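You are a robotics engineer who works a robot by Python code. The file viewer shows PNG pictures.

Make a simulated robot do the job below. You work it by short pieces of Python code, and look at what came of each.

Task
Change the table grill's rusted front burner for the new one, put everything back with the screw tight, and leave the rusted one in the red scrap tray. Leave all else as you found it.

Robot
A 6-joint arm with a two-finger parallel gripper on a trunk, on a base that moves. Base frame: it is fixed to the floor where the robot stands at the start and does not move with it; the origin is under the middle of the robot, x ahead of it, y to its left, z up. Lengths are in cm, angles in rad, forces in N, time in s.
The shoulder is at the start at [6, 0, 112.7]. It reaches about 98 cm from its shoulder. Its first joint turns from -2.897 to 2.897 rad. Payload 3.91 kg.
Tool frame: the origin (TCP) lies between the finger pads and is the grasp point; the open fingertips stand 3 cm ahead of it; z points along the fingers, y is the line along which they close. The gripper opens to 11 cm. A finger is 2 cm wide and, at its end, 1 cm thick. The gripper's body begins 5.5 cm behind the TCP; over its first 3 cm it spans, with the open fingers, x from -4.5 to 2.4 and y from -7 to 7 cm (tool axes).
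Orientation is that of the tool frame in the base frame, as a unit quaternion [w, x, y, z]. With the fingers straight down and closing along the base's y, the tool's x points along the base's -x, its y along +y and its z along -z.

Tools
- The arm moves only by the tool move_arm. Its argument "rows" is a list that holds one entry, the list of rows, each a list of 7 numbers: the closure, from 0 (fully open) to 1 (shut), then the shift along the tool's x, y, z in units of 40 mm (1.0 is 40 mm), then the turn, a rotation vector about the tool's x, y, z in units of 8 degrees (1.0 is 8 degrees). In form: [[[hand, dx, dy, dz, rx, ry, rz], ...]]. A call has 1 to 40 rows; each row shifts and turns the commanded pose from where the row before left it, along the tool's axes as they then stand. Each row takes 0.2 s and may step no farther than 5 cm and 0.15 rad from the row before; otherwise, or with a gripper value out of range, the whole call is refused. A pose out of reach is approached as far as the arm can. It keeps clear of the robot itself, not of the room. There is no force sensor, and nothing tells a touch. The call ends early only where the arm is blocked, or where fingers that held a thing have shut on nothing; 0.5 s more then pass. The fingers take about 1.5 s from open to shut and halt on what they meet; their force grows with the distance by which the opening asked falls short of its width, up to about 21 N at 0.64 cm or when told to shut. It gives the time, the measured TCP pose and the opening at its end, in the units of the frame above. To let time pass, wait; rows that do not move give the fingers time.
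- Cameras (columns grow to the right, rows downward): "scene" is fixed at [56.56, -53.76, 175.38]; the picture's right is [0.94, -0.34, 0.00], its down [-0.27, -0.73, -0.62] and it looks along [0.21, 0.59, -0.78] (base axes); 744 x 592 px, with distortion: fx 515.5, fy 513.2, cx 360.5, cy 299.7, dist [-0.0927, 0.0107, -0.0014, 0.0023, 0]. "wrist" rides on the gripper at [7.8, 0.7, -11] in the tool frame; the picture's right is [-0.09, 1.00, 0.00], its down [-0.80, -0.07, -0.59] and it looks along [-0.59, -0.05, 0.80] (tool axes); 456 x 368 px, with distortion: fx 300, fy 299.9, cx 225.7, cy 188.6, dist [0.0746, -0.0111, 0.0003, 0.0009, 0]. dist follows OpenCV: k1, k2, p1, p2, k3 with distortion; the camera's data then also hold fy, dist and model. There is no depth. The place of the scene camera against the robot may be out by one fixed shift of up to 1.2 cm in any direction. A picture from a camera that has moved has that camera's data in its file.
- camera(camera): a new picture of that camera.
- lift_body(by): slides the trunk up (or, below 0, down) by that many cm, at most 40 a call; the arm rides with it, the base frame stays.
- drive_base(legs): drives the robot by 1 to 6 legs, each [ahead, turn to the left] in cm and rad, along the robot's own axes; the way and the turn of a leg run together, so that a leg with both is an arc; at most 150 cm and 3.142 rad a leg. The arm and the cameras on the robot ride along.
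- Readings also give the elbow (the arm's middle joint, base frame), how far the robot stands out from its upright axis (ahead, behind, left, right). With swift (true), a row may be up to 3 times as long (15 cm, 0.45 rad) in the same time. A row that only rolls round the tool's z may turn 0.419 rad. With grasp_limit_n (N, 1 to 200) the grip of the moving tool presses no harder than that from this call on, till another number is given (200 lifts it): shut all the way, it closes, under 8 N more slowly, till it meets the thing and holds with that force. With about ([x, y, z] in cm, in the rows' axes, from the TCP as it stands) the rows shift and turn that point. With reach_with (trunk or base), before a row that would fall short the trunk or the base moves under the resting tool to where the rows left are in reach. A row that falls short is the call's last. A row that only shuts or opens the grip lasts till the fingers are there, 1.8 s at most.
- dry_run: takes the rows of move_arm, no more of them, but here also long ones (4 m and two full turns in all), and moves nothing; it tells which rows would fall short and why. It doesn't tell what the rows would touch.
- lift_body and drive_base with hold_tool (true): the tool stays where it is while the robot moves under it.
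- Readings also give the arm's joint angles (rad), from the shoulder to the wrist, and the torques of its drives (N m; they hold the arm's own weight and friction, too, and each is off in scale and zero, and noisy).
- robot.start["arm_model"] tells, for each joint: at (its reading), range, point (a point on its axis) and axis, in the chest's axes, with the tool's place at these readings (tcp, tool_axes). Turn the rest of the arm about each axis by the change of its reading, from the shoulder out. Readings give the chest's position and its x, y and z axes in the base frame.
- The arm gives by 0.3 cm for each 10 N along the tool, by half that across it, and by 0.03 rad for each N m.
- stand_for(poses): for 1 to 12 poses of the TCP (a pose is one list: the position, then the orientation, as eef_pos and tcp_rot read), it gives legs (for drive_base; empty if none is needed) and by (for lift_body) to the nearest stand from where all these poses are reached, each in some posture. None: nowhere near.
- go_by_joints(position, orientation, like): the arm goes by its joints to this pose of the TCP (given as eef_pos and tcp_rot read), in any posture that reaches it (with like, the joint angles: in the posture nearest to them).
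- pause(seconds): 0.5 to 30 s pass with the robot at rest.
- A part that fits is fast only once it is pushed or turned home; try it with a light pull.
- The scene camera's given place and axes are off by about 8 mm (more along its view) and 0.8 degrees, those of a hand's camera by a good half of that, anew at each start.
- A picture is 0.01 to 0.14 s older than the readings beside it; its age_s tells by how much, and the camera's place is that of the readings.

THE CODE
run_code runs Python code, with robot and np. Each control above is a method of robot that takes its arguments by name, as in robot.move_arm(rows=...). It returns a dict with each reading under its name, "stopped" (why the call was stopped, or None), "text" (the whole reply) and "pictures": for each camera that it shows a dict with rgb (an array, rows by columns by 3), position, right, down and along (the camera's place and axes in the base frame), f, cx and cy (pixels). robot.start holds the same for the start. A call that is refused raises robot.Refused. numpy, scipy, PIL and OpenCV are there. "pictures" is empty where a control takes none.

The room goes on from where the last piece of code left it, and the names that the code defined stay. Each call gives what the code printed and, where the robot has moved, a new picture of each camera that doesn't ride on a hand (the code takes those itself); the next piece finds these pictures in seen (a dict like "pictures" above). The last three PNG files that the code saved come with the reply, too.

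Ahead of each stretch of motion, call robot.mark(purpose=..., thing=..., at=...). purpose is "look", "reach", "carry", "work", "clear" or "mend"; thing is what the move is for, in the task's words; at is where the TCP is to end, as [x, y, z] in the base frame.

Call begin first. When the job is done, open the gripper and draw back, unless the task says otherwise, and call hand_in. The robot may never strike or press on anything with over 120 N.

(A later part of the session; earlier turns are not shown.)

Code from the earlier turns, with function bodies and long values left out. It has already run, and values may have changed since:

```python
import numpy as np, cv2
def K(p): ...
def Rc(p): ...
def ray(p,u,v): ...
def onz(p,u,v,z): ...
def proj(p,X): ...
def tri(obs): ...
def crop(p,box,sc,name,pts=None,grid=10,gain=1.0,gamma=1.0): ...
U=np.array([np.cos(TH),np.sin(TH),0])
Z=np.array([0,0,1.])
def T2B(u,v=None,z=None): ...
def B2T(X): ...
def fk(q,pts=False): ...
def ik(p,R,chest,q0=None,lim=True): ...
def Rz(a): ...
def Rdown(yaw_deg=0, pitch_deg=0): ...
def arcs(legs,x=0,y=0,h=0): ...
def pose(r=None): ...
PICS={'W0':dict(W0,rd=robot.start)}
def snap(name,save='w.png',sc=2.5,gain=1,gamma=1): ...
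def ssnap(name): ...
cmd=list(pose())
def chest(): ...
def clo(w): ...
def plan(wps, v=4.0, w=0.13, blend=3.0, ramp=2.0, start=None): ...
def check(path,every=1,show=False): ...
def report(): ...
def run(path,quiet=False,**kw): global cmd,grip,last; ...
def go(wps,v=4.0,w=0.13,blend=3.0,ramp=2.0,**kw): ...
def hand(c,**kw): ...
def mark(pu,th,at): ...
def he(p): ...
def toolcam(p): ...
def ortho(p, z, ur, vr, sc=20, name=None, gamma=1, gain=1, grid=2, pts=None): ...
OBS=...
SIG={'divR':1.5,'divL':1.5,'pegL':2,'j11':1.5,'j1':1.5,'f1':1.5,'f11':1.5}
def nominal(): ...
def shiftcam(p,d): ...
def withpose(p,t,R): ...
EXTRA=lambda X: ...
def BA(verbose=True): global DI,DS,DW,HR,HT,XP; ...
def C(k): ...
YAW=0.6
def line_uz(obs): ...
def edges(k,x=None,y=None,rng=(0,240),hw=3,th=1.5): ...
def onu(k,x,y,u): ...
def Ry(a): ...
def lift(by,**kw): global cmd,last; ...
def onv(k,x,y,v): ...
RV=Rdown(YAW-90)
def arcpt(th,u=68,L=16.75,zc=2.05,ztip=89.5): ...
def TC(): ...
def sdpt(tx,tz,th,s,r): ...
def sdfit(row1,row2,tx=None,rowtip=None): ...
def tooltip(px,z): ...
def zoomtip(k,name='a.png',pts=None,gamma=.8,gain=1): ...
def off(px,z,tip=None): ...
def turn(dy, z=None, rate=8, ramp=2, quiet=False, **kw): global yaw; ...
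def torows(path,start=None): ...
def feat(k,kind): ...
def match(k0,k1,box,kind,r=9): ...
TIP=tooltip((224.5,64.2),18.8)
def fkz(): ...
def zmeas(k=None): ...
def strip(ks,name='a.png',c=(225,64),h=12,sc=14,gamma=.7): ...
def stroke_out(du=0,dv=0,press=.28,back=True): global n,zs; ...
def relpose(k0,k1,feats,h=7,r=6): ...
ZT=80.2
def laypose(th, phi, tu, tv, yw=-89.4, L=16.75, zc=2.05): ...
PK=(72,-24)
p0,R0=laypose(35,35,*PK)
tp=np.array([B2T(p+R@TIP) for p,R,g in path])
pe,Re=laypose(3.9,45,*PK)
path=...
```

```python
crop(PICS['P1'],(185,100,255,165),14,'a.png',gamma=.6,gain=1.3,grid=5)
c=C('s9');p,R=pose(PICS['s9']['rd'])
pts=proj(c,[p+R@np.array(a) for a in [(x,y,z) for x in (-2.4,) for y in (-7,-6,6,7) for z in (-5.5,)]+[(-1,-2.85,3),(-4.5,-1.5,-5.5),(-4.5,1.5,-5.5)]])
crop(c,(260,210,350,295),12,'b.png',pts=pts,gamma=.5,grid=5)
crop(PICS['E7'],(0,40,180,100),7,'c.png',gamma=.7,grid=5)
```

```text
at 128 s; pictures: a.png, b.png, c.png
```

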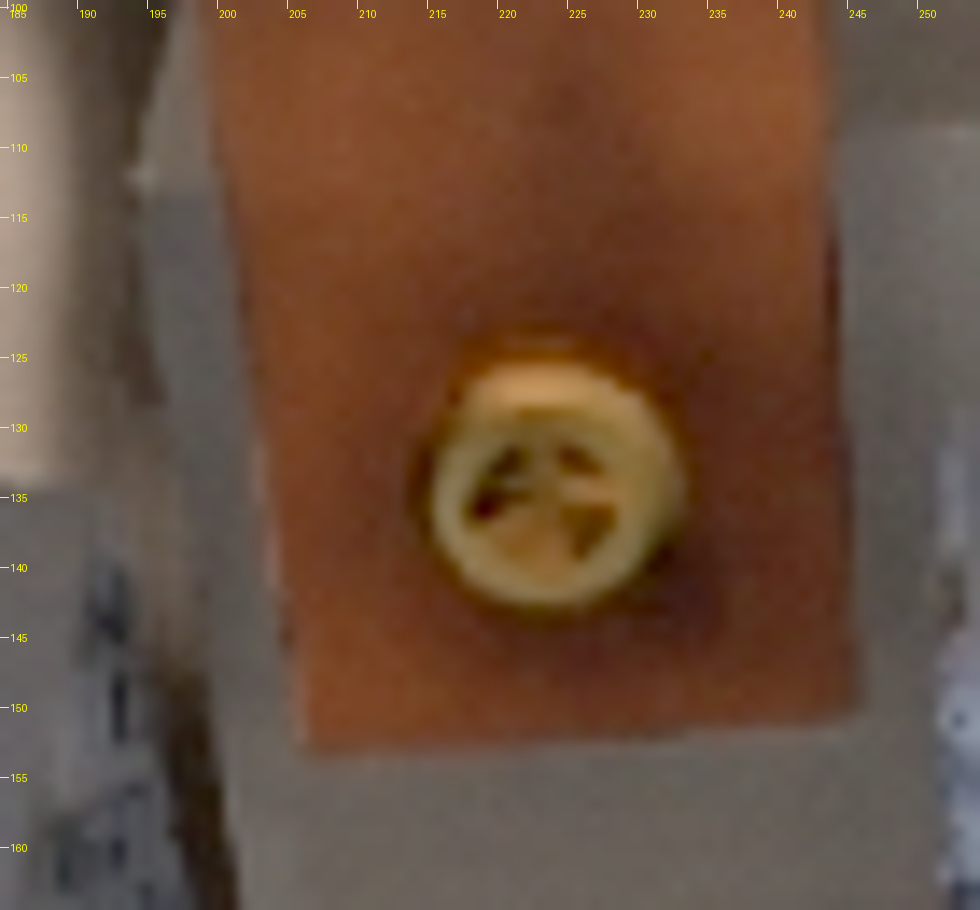

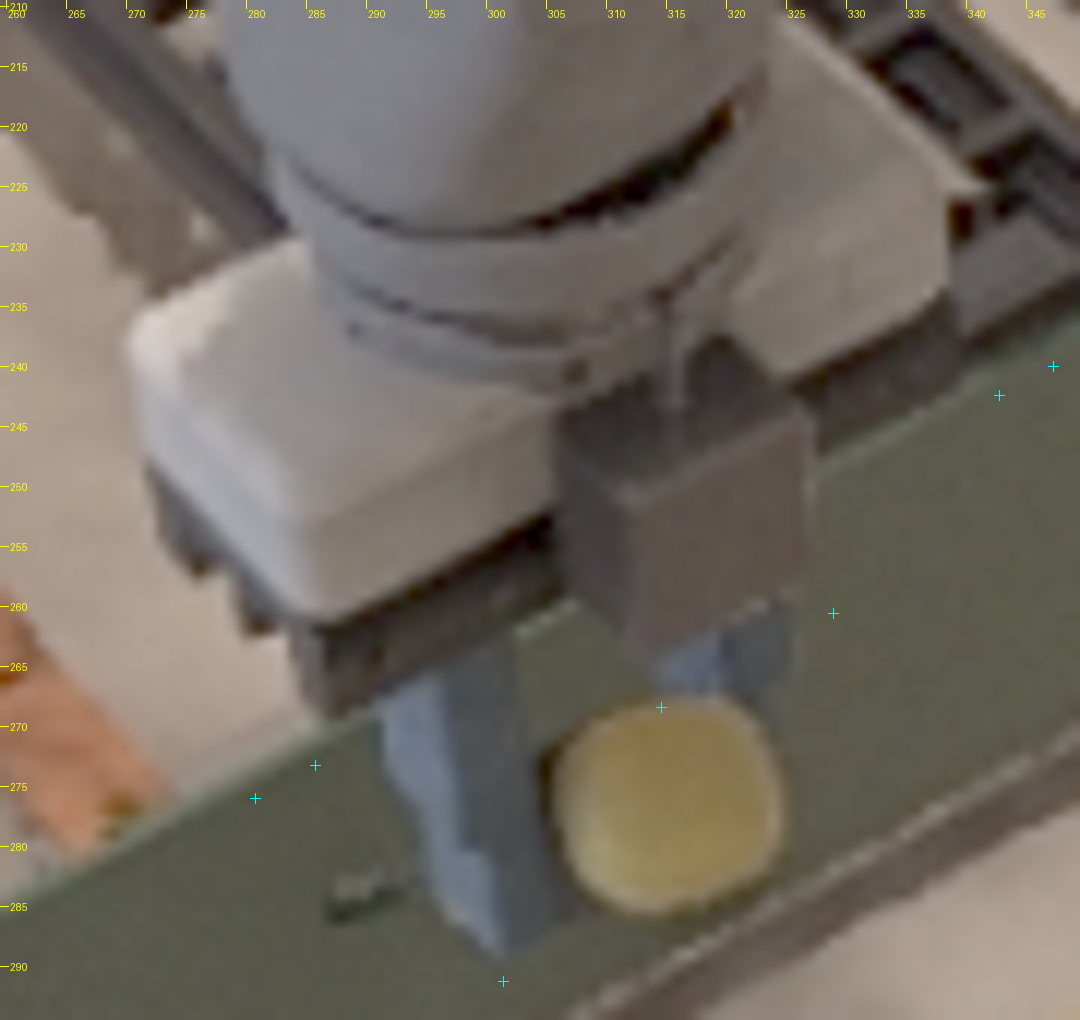

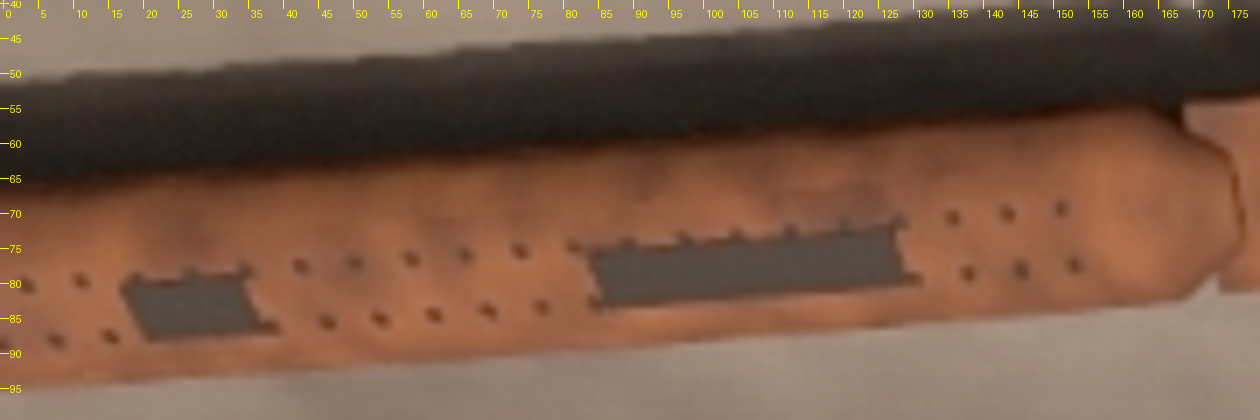

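```python
def blob(k,x,y,r=3,s=1.0):
    g=np.log(PICS[k]['rgb'].astype(np.float32).mean(2)+5)
    d=cv2.GaussianBlur(g,(0,0),s*2)-cv2.GaussianBlur(g,(0,0),s)
    xi,yi=int(round(x)),int(round(y));w=d[max(yi-r,1):yi+r+1,xi-r:xi+r+1];j,i=np.unravel_index(w.argmax(),w.shape);i+=xi-r;j+=max(yi-r,1)
    sp=lambda a,b,c:.5*(a-c)/(a-2*b+c)
    return (round(float(i+sp(*d[j,i-1:i+2])),2),round(float(j+sp(*d[j-1:j+2,i])),2))
OBS['tabF'].update({'P1':(206.2,153.7),'E7':(241.6,75.4),'E5':(214.4,83.0)});OBS['tabB'].update({'P1':(246.2,150.6),'E7':(239.8,46.9),'E5':(239.0,80.9)})
OBS['h0B']={'E7':blob('E7',151.3,69.3,1),'B1':blob('B1',209.2,100.5,2)}
OBS['h0F']={'E7':blob('E7',153.1,77.4,1),'B1':blob('B1',201.6,101.3,2)}
OBS['h2B']={'E7':blob('E7',135.7,70.7,1),'B1':blob('B1',207.6,84.3,2)}
OBS['h2F']={'E7':blob('E7',138,78.6,1),'B1':blob('B1',199.3,85.2,2)}
OBS['slot']['E7']=(440,103.6)
OBS['shF']={'E7':(215.6,81.2),'E5':(206.4,54.4),'P1':(194.3,113.2)};SIG['shF']=1.5
BA(False)
for k in ('tabF','tabB','screw','h0B','h0F','h2B','h2F','shF','slot','blkH','rimFR'): print(k,B2T(XP[k]))
print(DW,DI['P1'],DI['E7'])
sv=B2T(XP['screw'])[1]
print('head top',onv('P1',223.5,135.8,sv))
for y in (85.5,85.8,86.1): print(y,[B2T(onz(C('E7'),*a,y)).round(2) for a in [(100,60.4),(103,87.2)]],[B2T(onz(C('P1'),*a,y)).round(2) for a in [(184.7,5),(239.8,5)]])
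```

```text
tabF [66.156  5.046 85.557]
tabB [68.575  5.069 85.527]
screw [67.347  6.592 86.008]
h0B [67.617 13.183 86.682]
h0F [66.923 13.172 86.684]
h2B [67.584 14.591 86.692]
h2F [66.896 14.577 86.671]
shF [65.732  7.566 85.334]
slot [ 60.173 -16.389  82.629]
blkH [80.004 -7.471 80.917]
rimFR [60.111 -0.012 93.152]
[ 0.174 -0.036  0.499 -0.002 -0.002 -0.003] [-0.046 -0.049 -0.004  0.001 -0.001 -0.   ] [-0.027  0.    -0.006 -0.    -0.001  0.001]
head top [67.334  6.592 86.423]
85.5 [array([68.38, 17.93, 85.5 ]), array([66.  , 18.48, 85.5 ])] [array([66.05, 12.66, 85.5 ]), array([68.52, 12.49, 85.5 ])]
85.8 [array([68.44, 17.81, 85.8 ]), array([66.09, 18.35, 85.8 ])] [array([66.08, 12.69, 85.8 ]), array([68.51, 12.52, 85.8 ])]
86.1 [array([68.51, 17.69, 86.1 ]), array([66.18, 18.23, 86.1 ])] [array([66.12, 12.72, 86.1 ]), array([68.5 , 12.55, 86.1 ])]
at 128 s; pictures: none, as the robot has not moved
```

```python
SPK=np.array([67.5,6.72,88.8])
go([(T2B(SPK),None,clo(2.2))],v=.8)
snap('P2',save=None)
hand(1.0,grasp_limit_n=9)
SPK_meas=pose();snap('P3',gamma=.7);print(zmeas('P3'))
def zoomf(k,name='a.png',pts=None,gamma=.6,gain=1.3,box=(185,105,260,180)): crop(PICS[k],box,12,name,gamma=gamma,gain=gain,grid=5,pts=pts)
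zoomf('P2','a.png',proj(TC(),[0,0,2.4]));zoomf('P3','b.png',proj(TC(),[0,0,2.4]))
```

```text
t 129.3 stopped None tcp(T) [67.574  6.75  89.   ] err [0.074 0.03  0.2  ] rot err [ 0.001 -0.002  0.001] open 2.19 
  q [-0.611, 0.394, 0.0, 2.129, 0.002, 0.616, 2.164] tq [0.43, -16.4, 0.52, -5.22, -0.08, 0.04, -0.04] chest z 101.88
t 130.5 stopped None tcp(T) [67.523  6.787 88.81 ] err [0.023 0.067 0.01 ] rot err [-0.     0.007  0.001] open 1.03 
  q [-0.613, 0.396, 0.0, 2.128, 0.003, 0.621, 2.164] tq [1.12, -17.18, 0.37, -7.08, -0.25, -0.49, -0.09] chest z 101.88
[88.81 88.88 88.91]
at 131 s; pictures: scene, w.png, a.png, b.png
```

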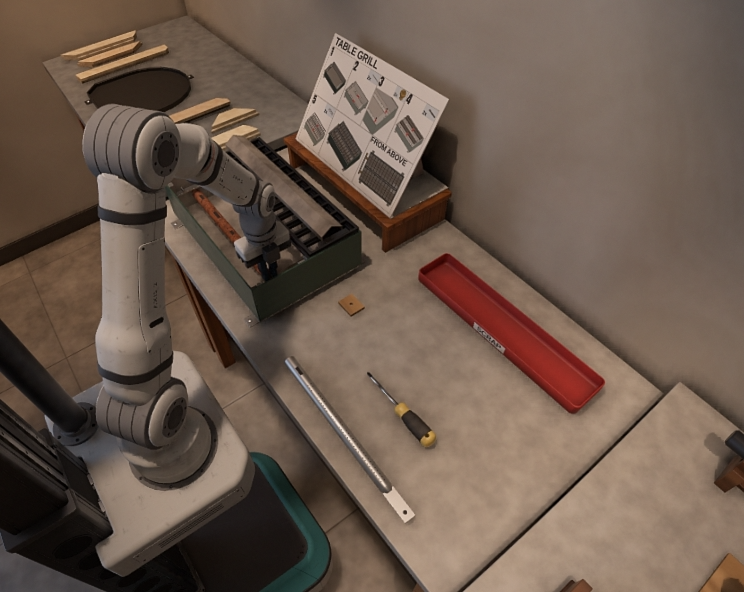

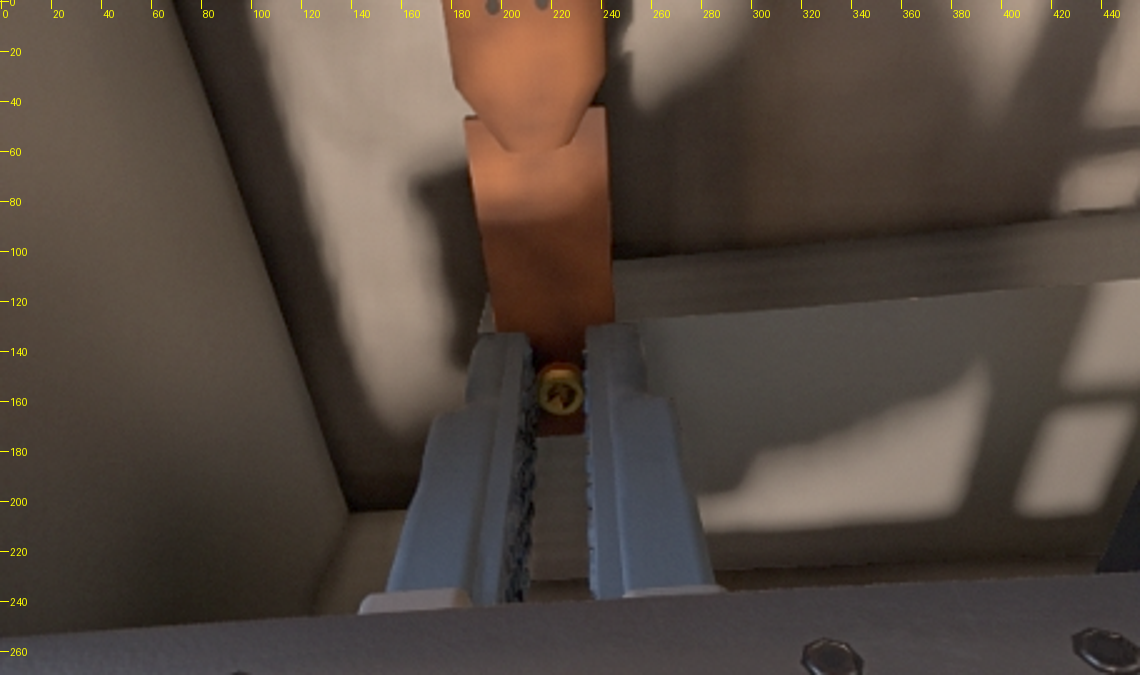

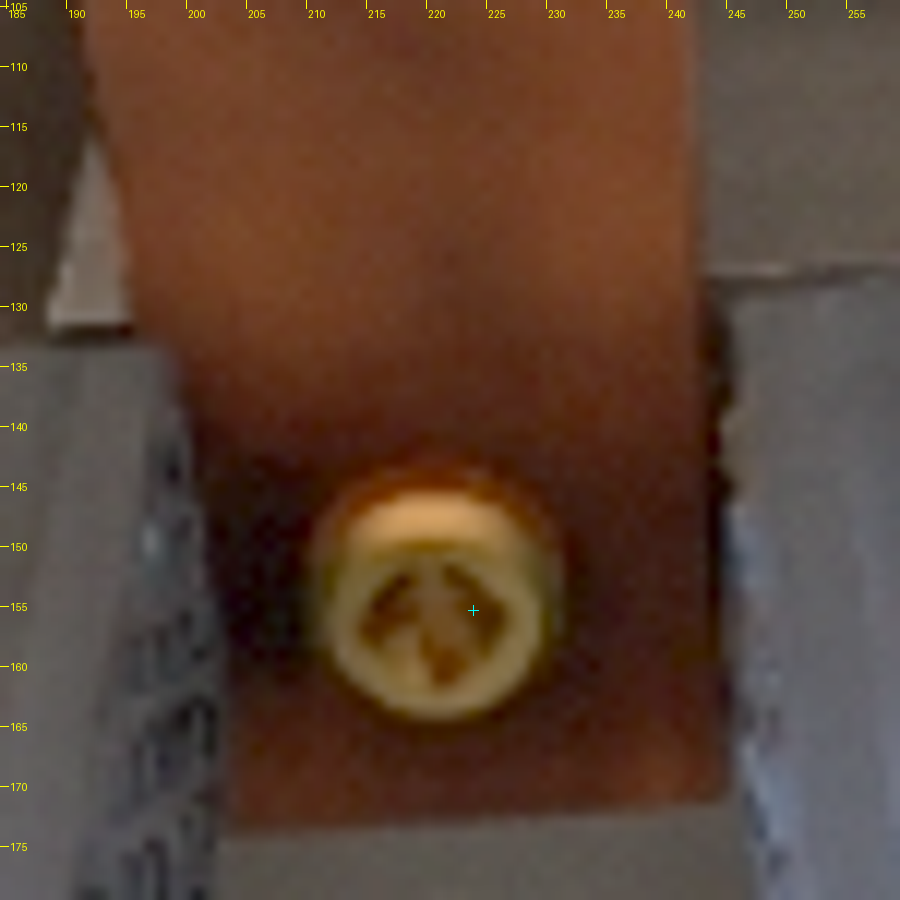

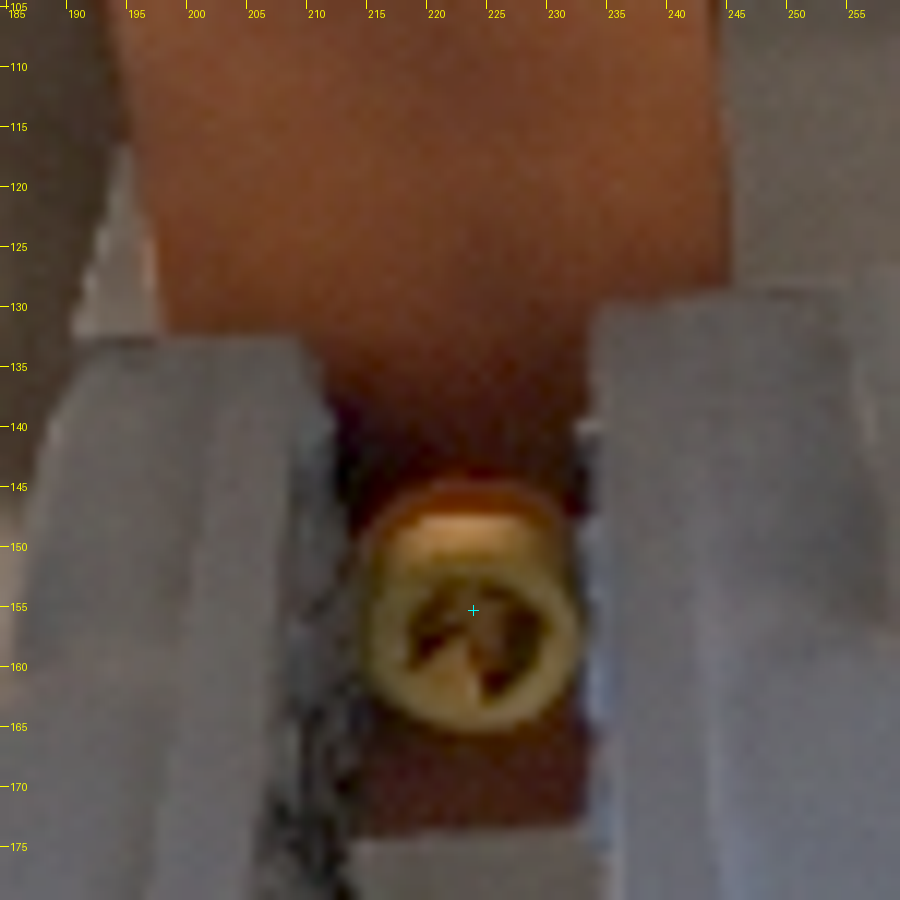

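```python
BH=B2T(XP['blkH'])
mark('carry','screw of the front burner',T2B(BH+[0,0,3.2]))
go([(T2B(67.38,6.68,89.2),None,None,.3),(T2B(67.38,6.68,91),None,None,.7)],blend=.2)
snap('P4',gamma=.7);zoomf('P4','a.png',proj(TC(),[0,0,2.4]))
```

```text
t 132.0 stopped None tcp(T) [67.368  6.626 90.9  ] err [-0.012 -0.054 -0.1  ] rot err [0.002 0.001 0.001] open 1.02 
  q [-0.613, 0.354, 0.0, 2.122, 0.002, 0.667, 2.166] tq [0.13, -17.27, 0.52, -5.64, -0.09, 0.15, -0.03] chest z 101.88
at 132 s; pictures: scene, w.png, a.png
```

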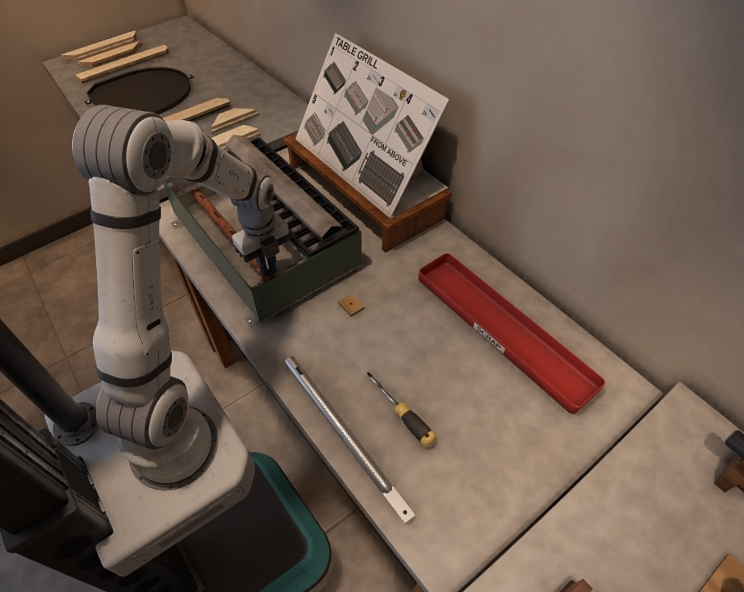

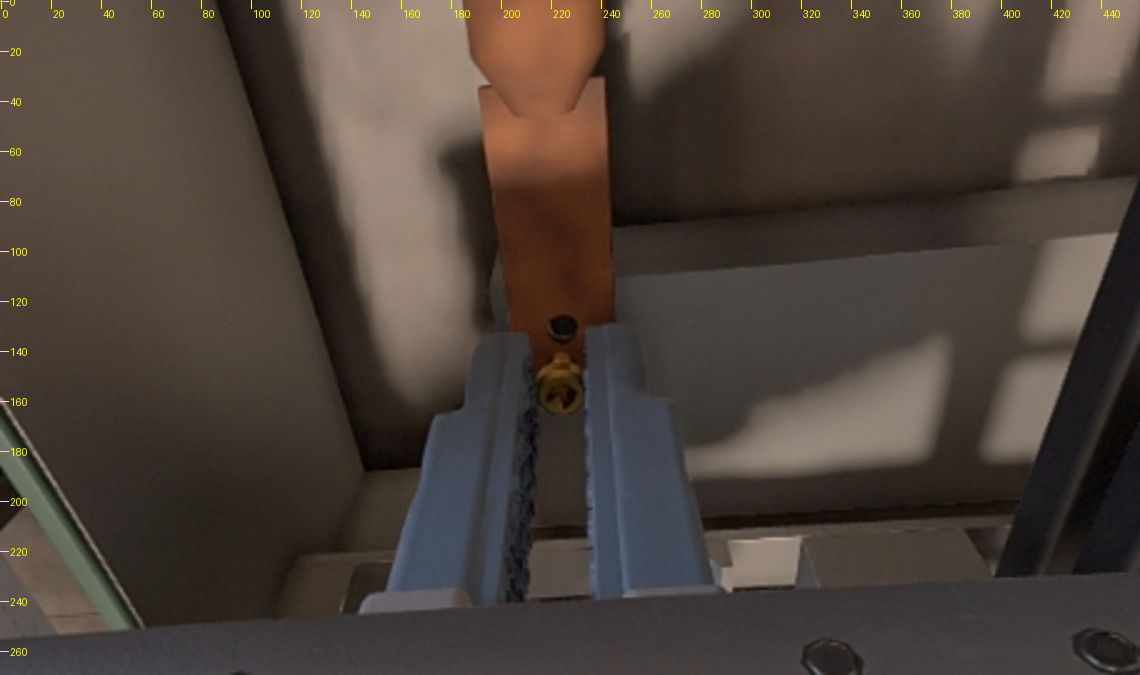

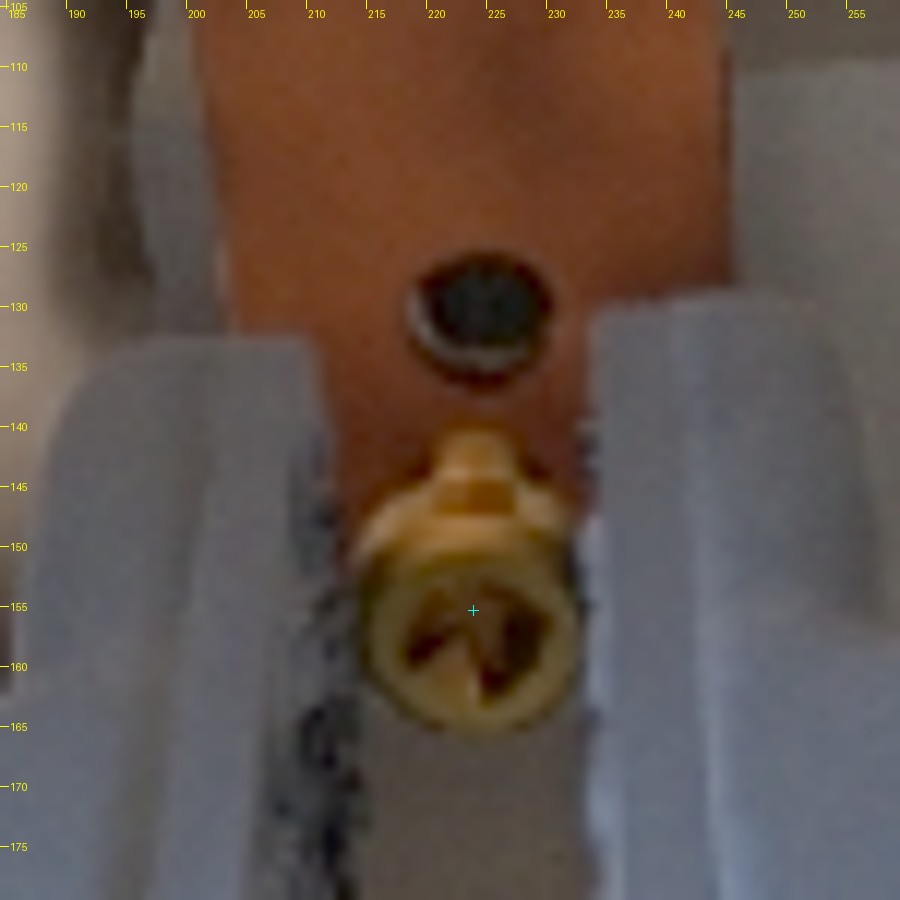

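```python
SH=tooltip((223.9,158.3),2.47);print(SH,[proj(TC(),SH+[0,0,l])[0] for l in (1.4,1.6,1.8)])
HOLE=B2T(onz(C('P4'),224.5,131.0,85.54));print('hole',HOLE)
R0_=Rdown(YAW)
tb=T2B(BH[0],BH[1],85.7)-R0_@np.r_[SH[:2],0]+T2B(.05,.05,0)
path=plan([(T2B(67.38,6.68,100.5),None,None,2.5),(T2B(73,-4,101),Rdown(-42)),(np.r_[tb[:2],99],R0_),(tb,None,None,2.2)],v=3.2,blend=2.5);check(path)
print(np.array([np.r_[B2T(p+R@[0,0,4.1]),B2T(p+R@HT)] for p,R,g in path]).round(1)[::2])
run(path)
snap('P5',gamma=.7);zoomf('P5','a.png',proj(TC(),SH+[0,0,85.7-80.92-2.47]),gamma=.8,gain=1)
```

```text
[-0.211 -0.022  2.47 ] [array([224.123, 144.985]), array([224.153, 143.229]), array([224.182, 141.506])]
hole [67.372  6.667 85.54 ]
rows 24 maxerr 0.0 
 min [-0.612  0.184  0.     1.881  0.     0.628  0.207] 
 max [-0.221  0.554  0.     2.119  0.     0.934  2.168] 
 step [0.044 0.042 0.    0.027 0.    0.066 0.174]
[[ 67.4   6.7  87.5  67.9  14.5 102.7]
 [ 67.4   6.7  91.9  67.9  14.5 107. ]
 [ 67.7   6.   95.9  67.9  13.9 111.1]
 [ 69.3   3.   96.6  67.7  10.7 111.7]
 [ 71.1  -0.3  96.7  67.5   6.7 111.9]
 [ 72.9  -3.4  96.8  67.7   2.5 111.9]
 [ 75.2  -5.1  96.3  68.6  -0.7 111.4]
 [ 77.5  -6.3  95.6  70.1  -3.8 110.7]
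 [ 79.5  -7.2  94.2  71.6  -6.3 109.3]
 [ 79.8  -7.4  90.4  72.   -6.8 105.5]
 [ 79.8  -7.4  86.   72.   -6.8 101.1]
 [ 79.8  -7.4  82.1  72.   -6.8  97.3]]
t 137.3 stopped None tcp(T) [79.945 -7.503 85.61 ] err [ 0.103 -0.102 -0.09 ] rot err [ 0.     0.    -0.003] open 1.02 
  q [-0.222, 0.557, 0.0, 1.96, 0.0, 0.623, 0.209] tq [0.65, -20.57, 0.4, -5.29, -0.04, 0.05, -0.04] chest z 101.88
at 137 s; pictures: scene, w.png, a.png
```

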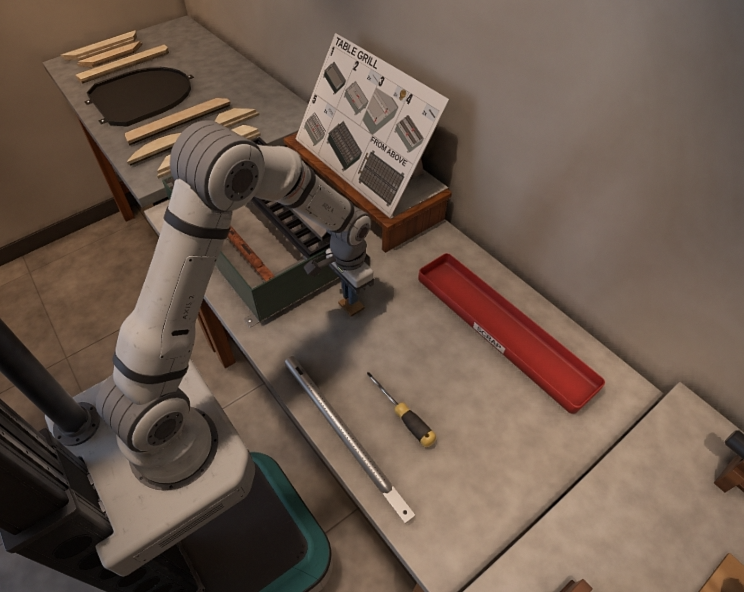

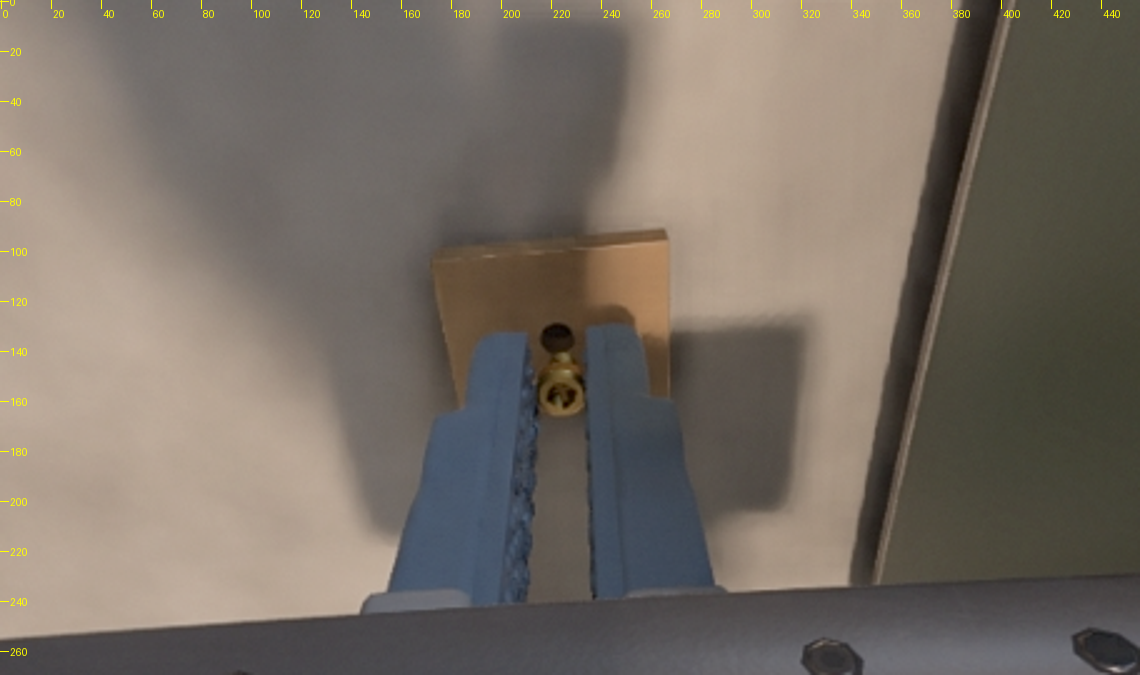

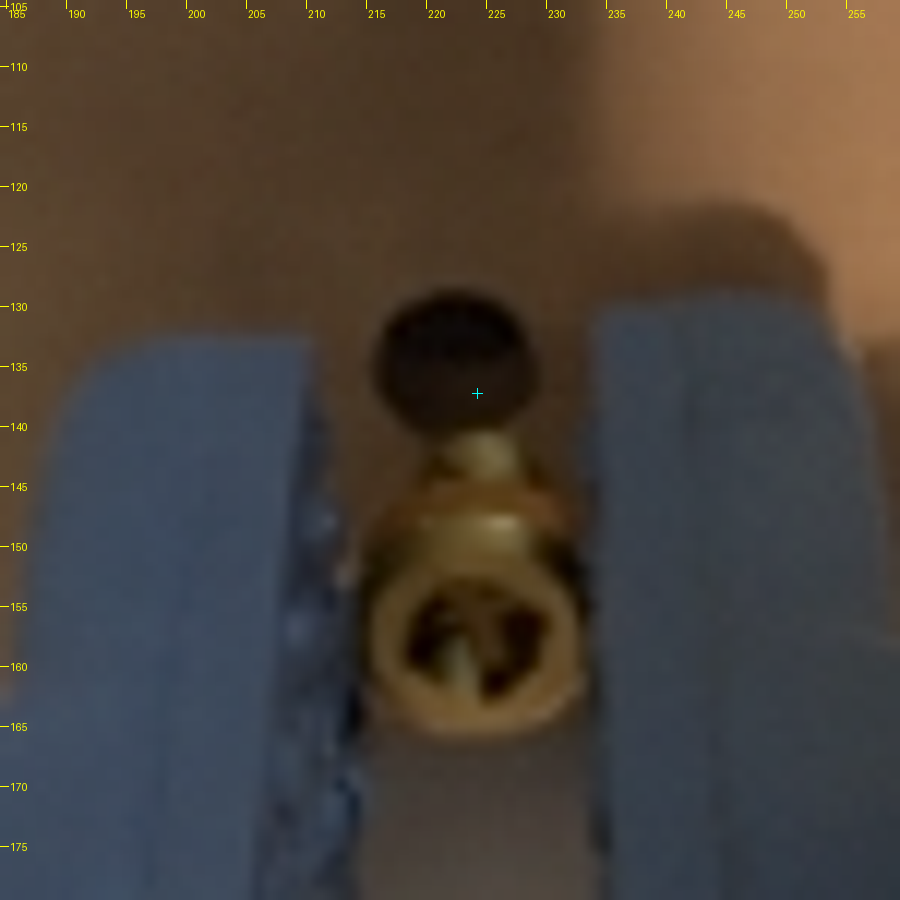

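```python
STIP=SH+[0,0,1.6]
e=off((222.5,134.8),80.92,STIP);print(B2T(e))
t=cmd[0]+.8*e;t[2]=85.1
go([(t,)],v=.3)
snap('P6',save=None);z=zmeas('P6').mean();print(z);zoomf('P6','a.png',proj(TC(),np.r_[SH[:2],z-80.92]),gamma=.6,gain=1.3)
```

```text
[-0.204 -0.081  0.   ]
t 138.5 stopped None tcp(T) [79.592 -7.529 84.99 ] err [-0.088 -0.063 -0.11 ] rot err [ 0.     0.    -0.003] open 1.02 
  q [-0.222, 0.56, 0.0, 1.972, 0.0, 0.607, 0.209] tq [0.04, -19.71, 0.47, -5.62, -0.14, 0.02, 0.09] chest z 101.88
85.02
at 138 s; pictures: scene, a.png
```

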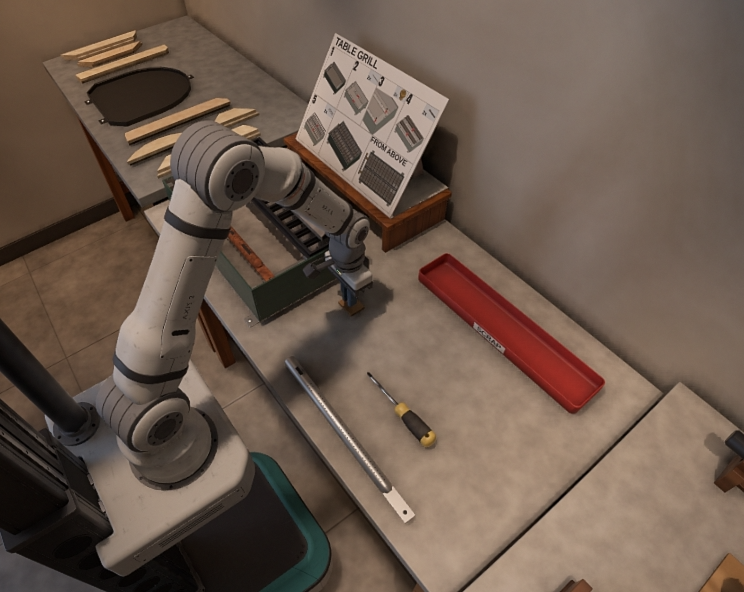

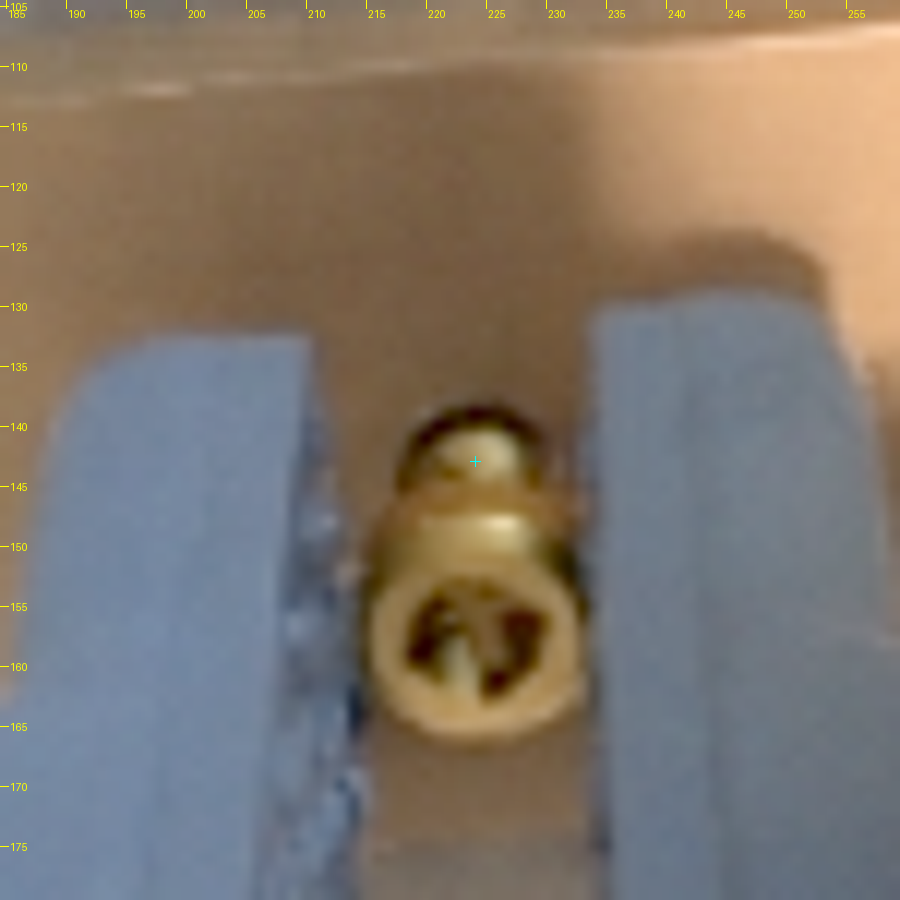

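```python
t=cmd[0]+.03*U;t[2]=84.35
go([(t,)],v=.25)
snap('P7',save=None);z=zmeas('P7').mean();print(z);zoomf('P7','a.png',proj(TC(),np.r_[SH[:2],z-80.92]),gamma=.6,gain=1.3)
```

```text
t 139.8 stopped None tcp(T) [79.699 -7.521 84.27 ] err [-0.01  -0.055 -0.08 ] rot err [-0.    -0.002 -0.003] open 1.02 
  q [-0.218, 0.578, 0.0, 1.97, 0.0, 0.592, 0.208] tq [0.98, -20.3, 0.23, -4.84, -0.09, 0.09, -0.04] chest z 101.88
84.26333333333334
at 140 s; pictures: scene, a.png
```

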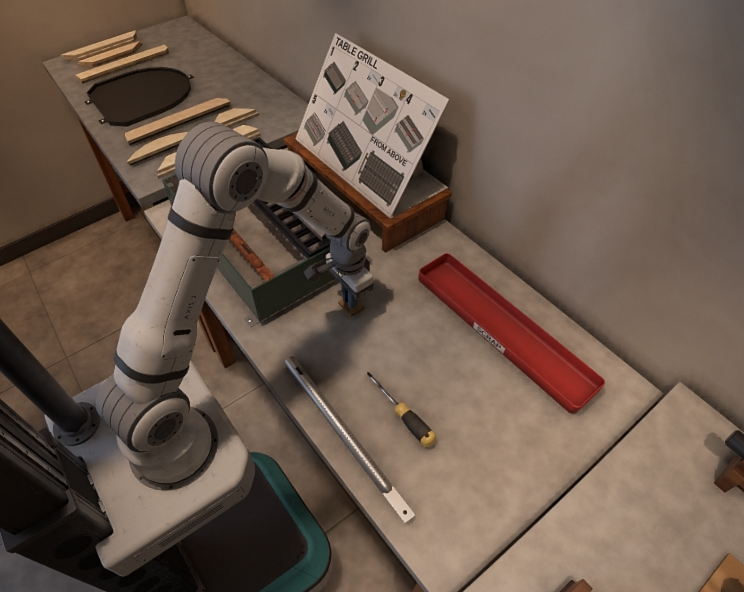

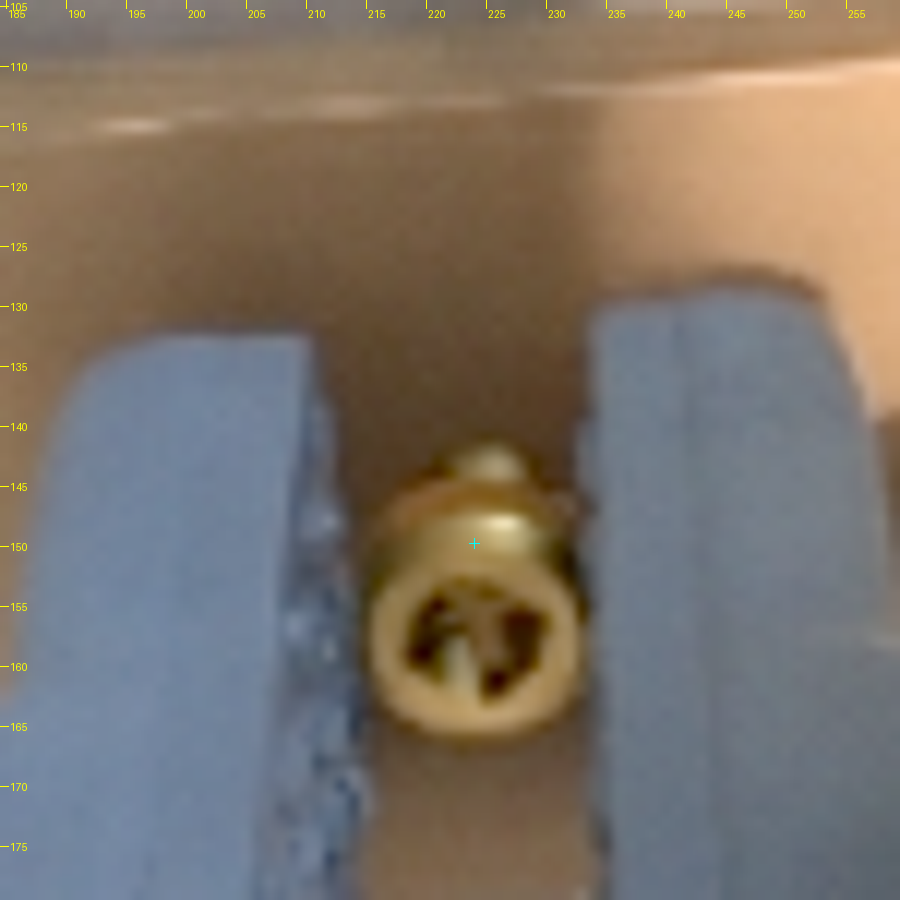

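```python
BLK_cmd=[cmd[0].copy(),cmd[1].copy()]
mark('clear','screw of the front burner',cmd[0]+Z*5)
hand(clo(2.4))
snap('P8',save=None);zoomf('P8','a.png',proj(TC(),SH),gamma=.6,gain=1.3)
c=C('s12')
ortho(C('s8'),85.6,(62,73),(0,52),24,'b.png',gamma=.7,grid=2)
ortho(C('s12'),81.4,(55,65),(-56,-8),26,'c.png',gamma=.9,grid=2)
```

```text
t 140.6 stopped None tcp(T) [79.715 -7.536 84.25 ] err [ 0.006 -0.07  -0.1  ] rot err [-0.    -0.002 -0.003] open 2.37 
  q [-0.218, 0.579, 0.0, 1.969, 0.0, 0.592, 0.208] tq [0.07, -20.28, 0.13, -5.05, -0.1, 0.14, 0.04] chest z 101.88
at 141 s; pictures: scene, a.png, b.png, c.png
```

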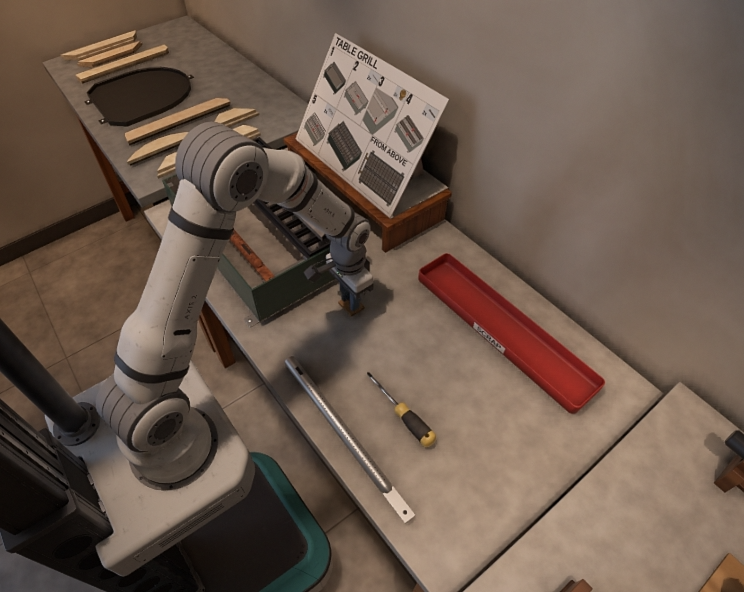

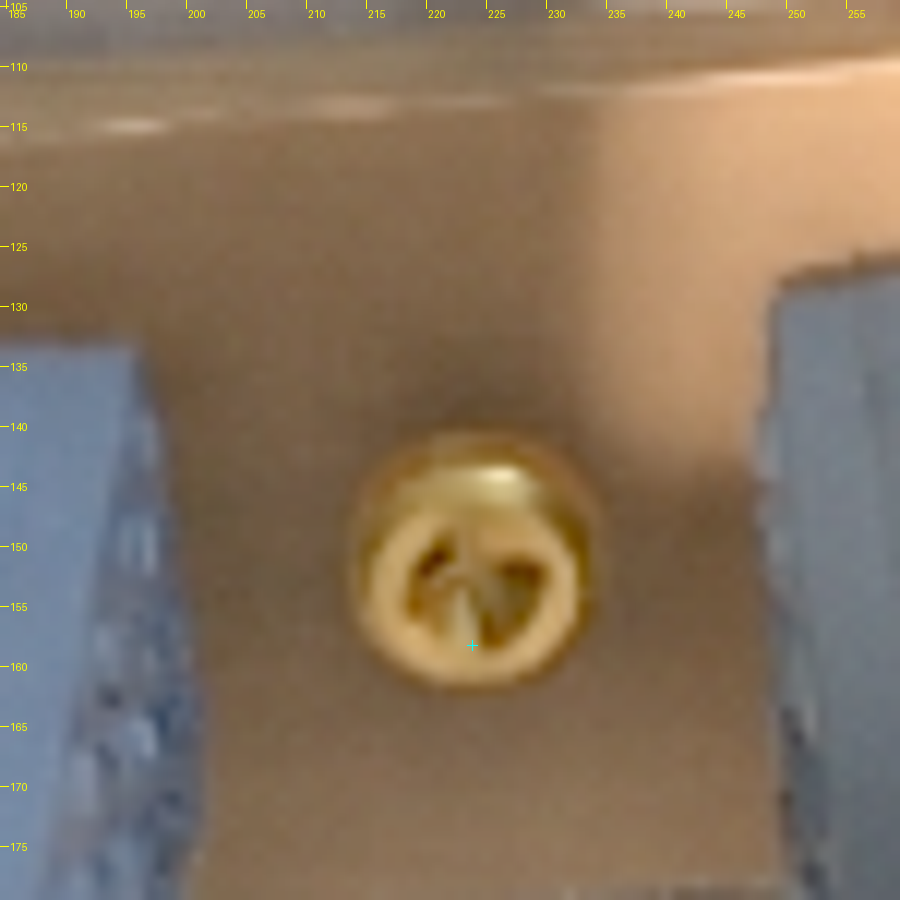

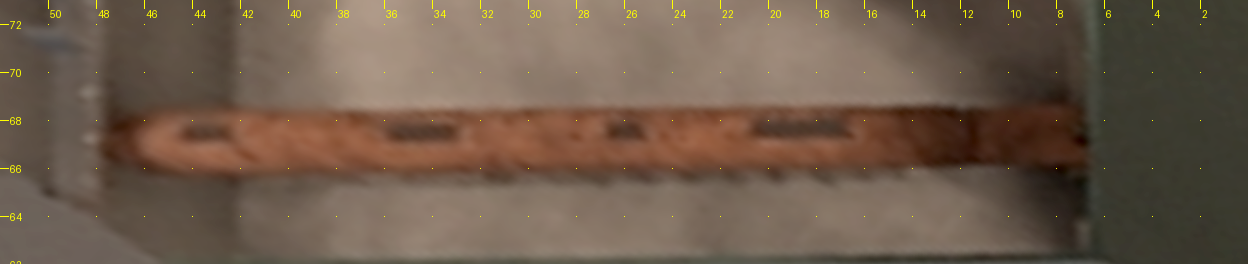

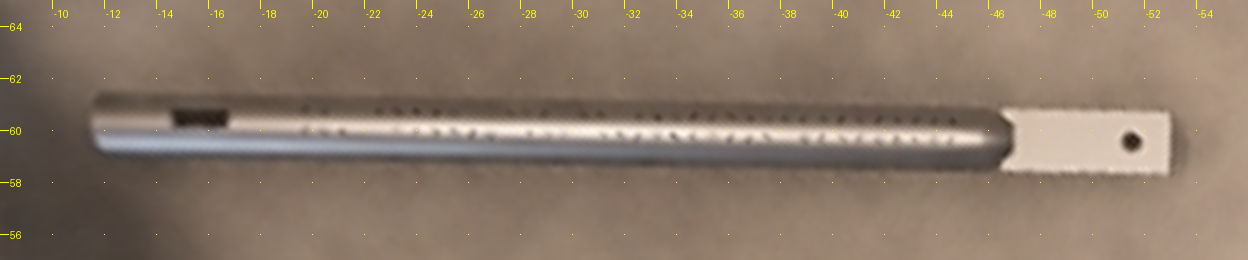

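```python
OG=np.array([67.2,26.3,87.65])
mark('reach','rusted front burner',T2B(OG))
path=plan([(T2B(79.7,-7.6,101),None,None,3.2),(T2B(70,4,101.5),Rdown(-40)),(T2B(OG[0],OG[1],100),RV,clo(4.4)),(T2B(OG[0],OG[1],92),None,None,2.2)],v=3.6,blend=3);check(path)
print(np.array([np.r_[B2T(p+R@[0,0,3]),B2T(p+R@HT)] for p,R,g in path]).round(1)[:14])
run(path)
snap('R1',gamma=.7)
ortho(C('R1'),86.68,(63,71),(16,34),64,'a.png',gamma=.7,grid=1)
```

```text
rows 23 maxerr 0.0 
 min [-0.903  0.209  0.     1.607 -0.     0.613  0.204] 
 max [-0.219  0.594  0.     1.979 -0.     1.043  2.459] 
 step [0.066 0.056 0.    0.072 0.    0.077 0.196]
[[ 79.7  -7.5  82.1  71.9  -6.9  96.2]
 [ 79.7  -7.5  84.5  71.9  -6.9  98.6]
 [ 79.7  -7.5  87.7  71.9  -7.  101.8]
 [ 79.7  -7.5  90.9  71.9  -7.  105. ]
 [ 79.7  -7.6  94.1  71.9  -7.  108.1]
 [ 79.4  -7.3  96.8  71.6  -6.6 110.9]
 [ 78.3  -5.9  98.   70.5  -4.5 112.1]
 [ 76.5  -3.8  98.2  69.   -1.5 112.2]
 [ 74.8  -1.7  98.3  67.6   1.6 112.3]
 [ 73.    0.4  98.3  66.3   4.6 112.4]
 [ 71.3   2.6  98.4  65.2   7.6 112.5]
 [ 70.    5.2  98.4  64.6  10.9 112.4]
 [ 69.5   8.4  98.2  64.9  14.8 112.2]
 [ 69.   11.7  98.   65.3  18.7 112. ]]
t 145.7 stopped None tcp(T) [67.242 26.262 92.21 ] err [ 0.042 -0.038  0.21 ] rot err [0.    0.003 0.003] open 4.3 
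  q [-0.902, 0.595, 0.0, 1.655, 0.003, 0.894, 2.454] tq [0.12, -22.69, 0.52, -6.35, -0.07, 0.04, -0.06] chest z 101.88
at 146 s; pictures: scene, w.png, a.png
```

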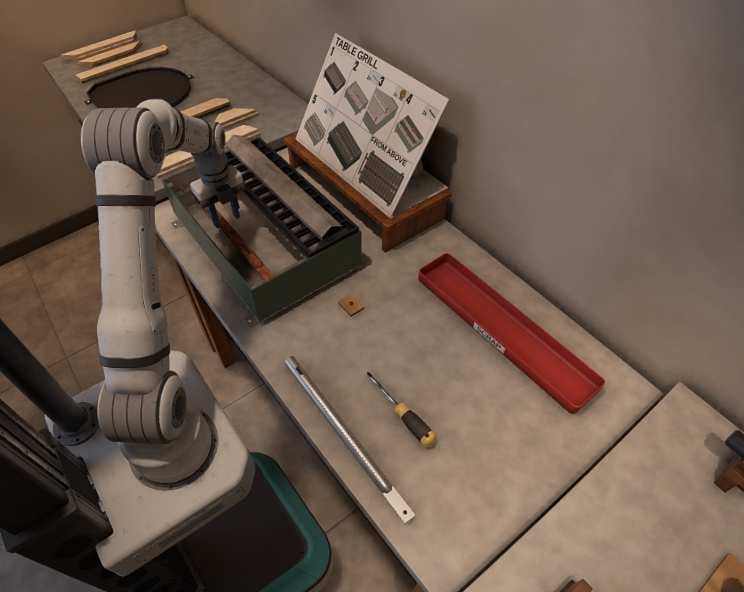

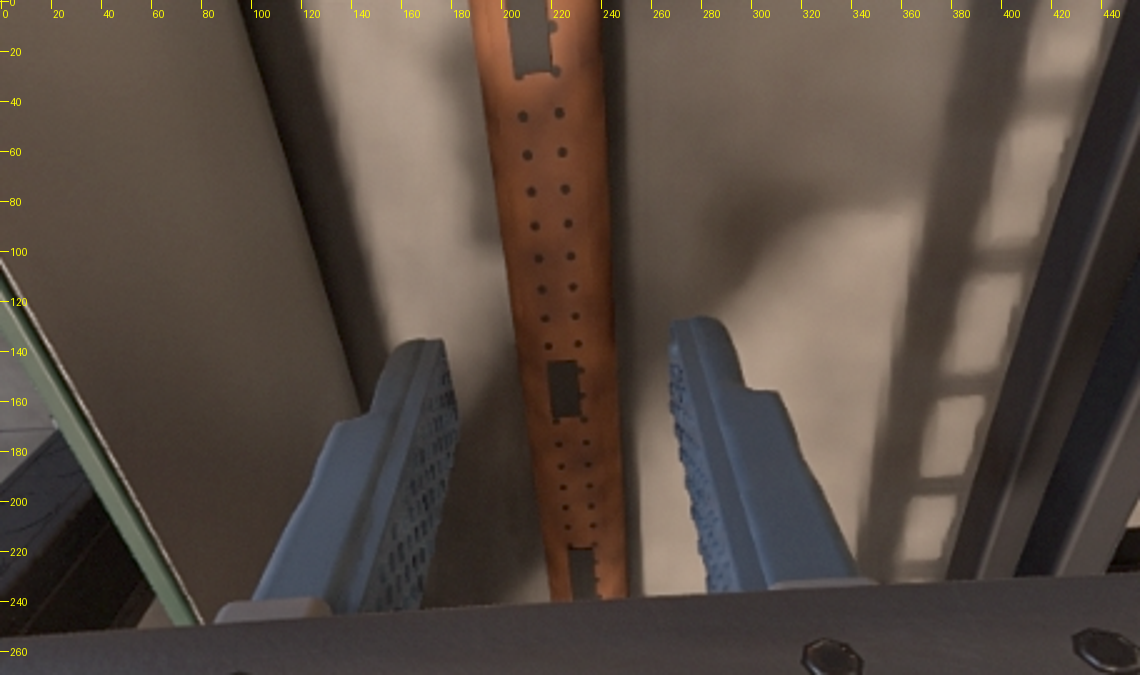

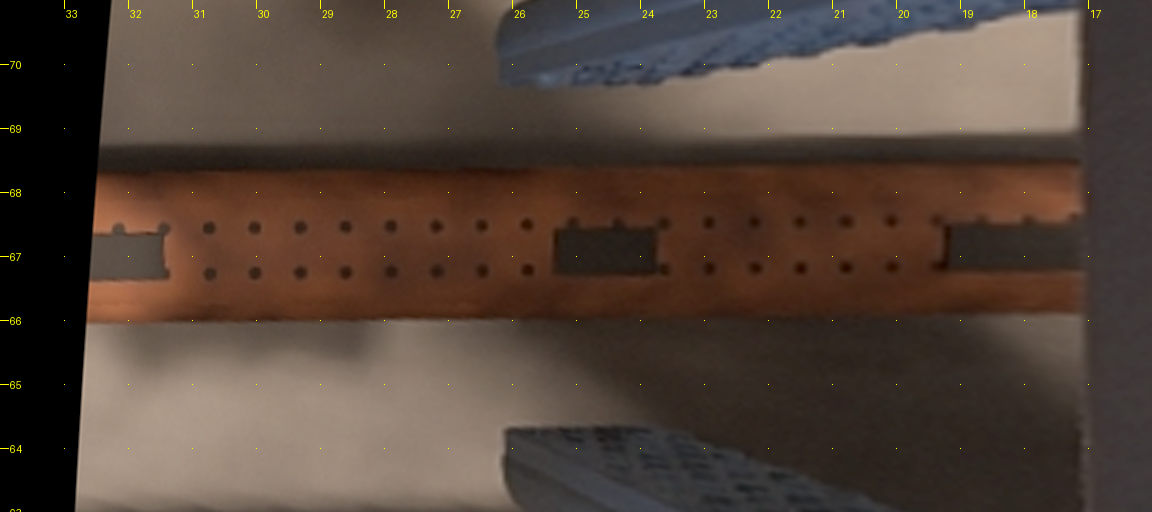

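```python
OG=np.array([67.12,26.3,87.65])
go([(T2B(OG),None,clo(3.8))],v=1.3)
snap('R2',save='a.png',gamma=.7)
hand(1.0,grasp_limit_n=200)
OG_meas=pose();snap('R3',gamma=.7);print(zmeas('R3'));crop(ssnap('s13'),(160,160,290,300),8,'b.png',gamma=.7)
```

```text
t 147.4 stopped None tcp(T) [67.23  26.224 87.56 ] err [ 0.11  -0.076 -0.09 ] rot err [0.    0.003 0.003] open 3.98 
  q [-0.902, 0.66, 0.0, 1.684, 0.003, 0.799, 2.454] tq [0.52, -23.62, 0.37, -6.05, -0.09, 0.03, 0.0] chest z 101.88
t 148.2 stopped None tcp(T) [67.1   26.243 87.86 ] err [-0.02  -0.057  0.21 ] rot err [0.    0.003 0.003] open 2.47 
  q [-0.901, 0.658, 0.0, 1.682, 0.003, 0.803, 2.452] tq [0.09, -22.79, 0.65, -6.24, -0.02, 0.08, -0.09] chest z 101.88
[87.86 87.72 87.91]
at 148 s; pictures: scene, a.png, w.png, b.png
```

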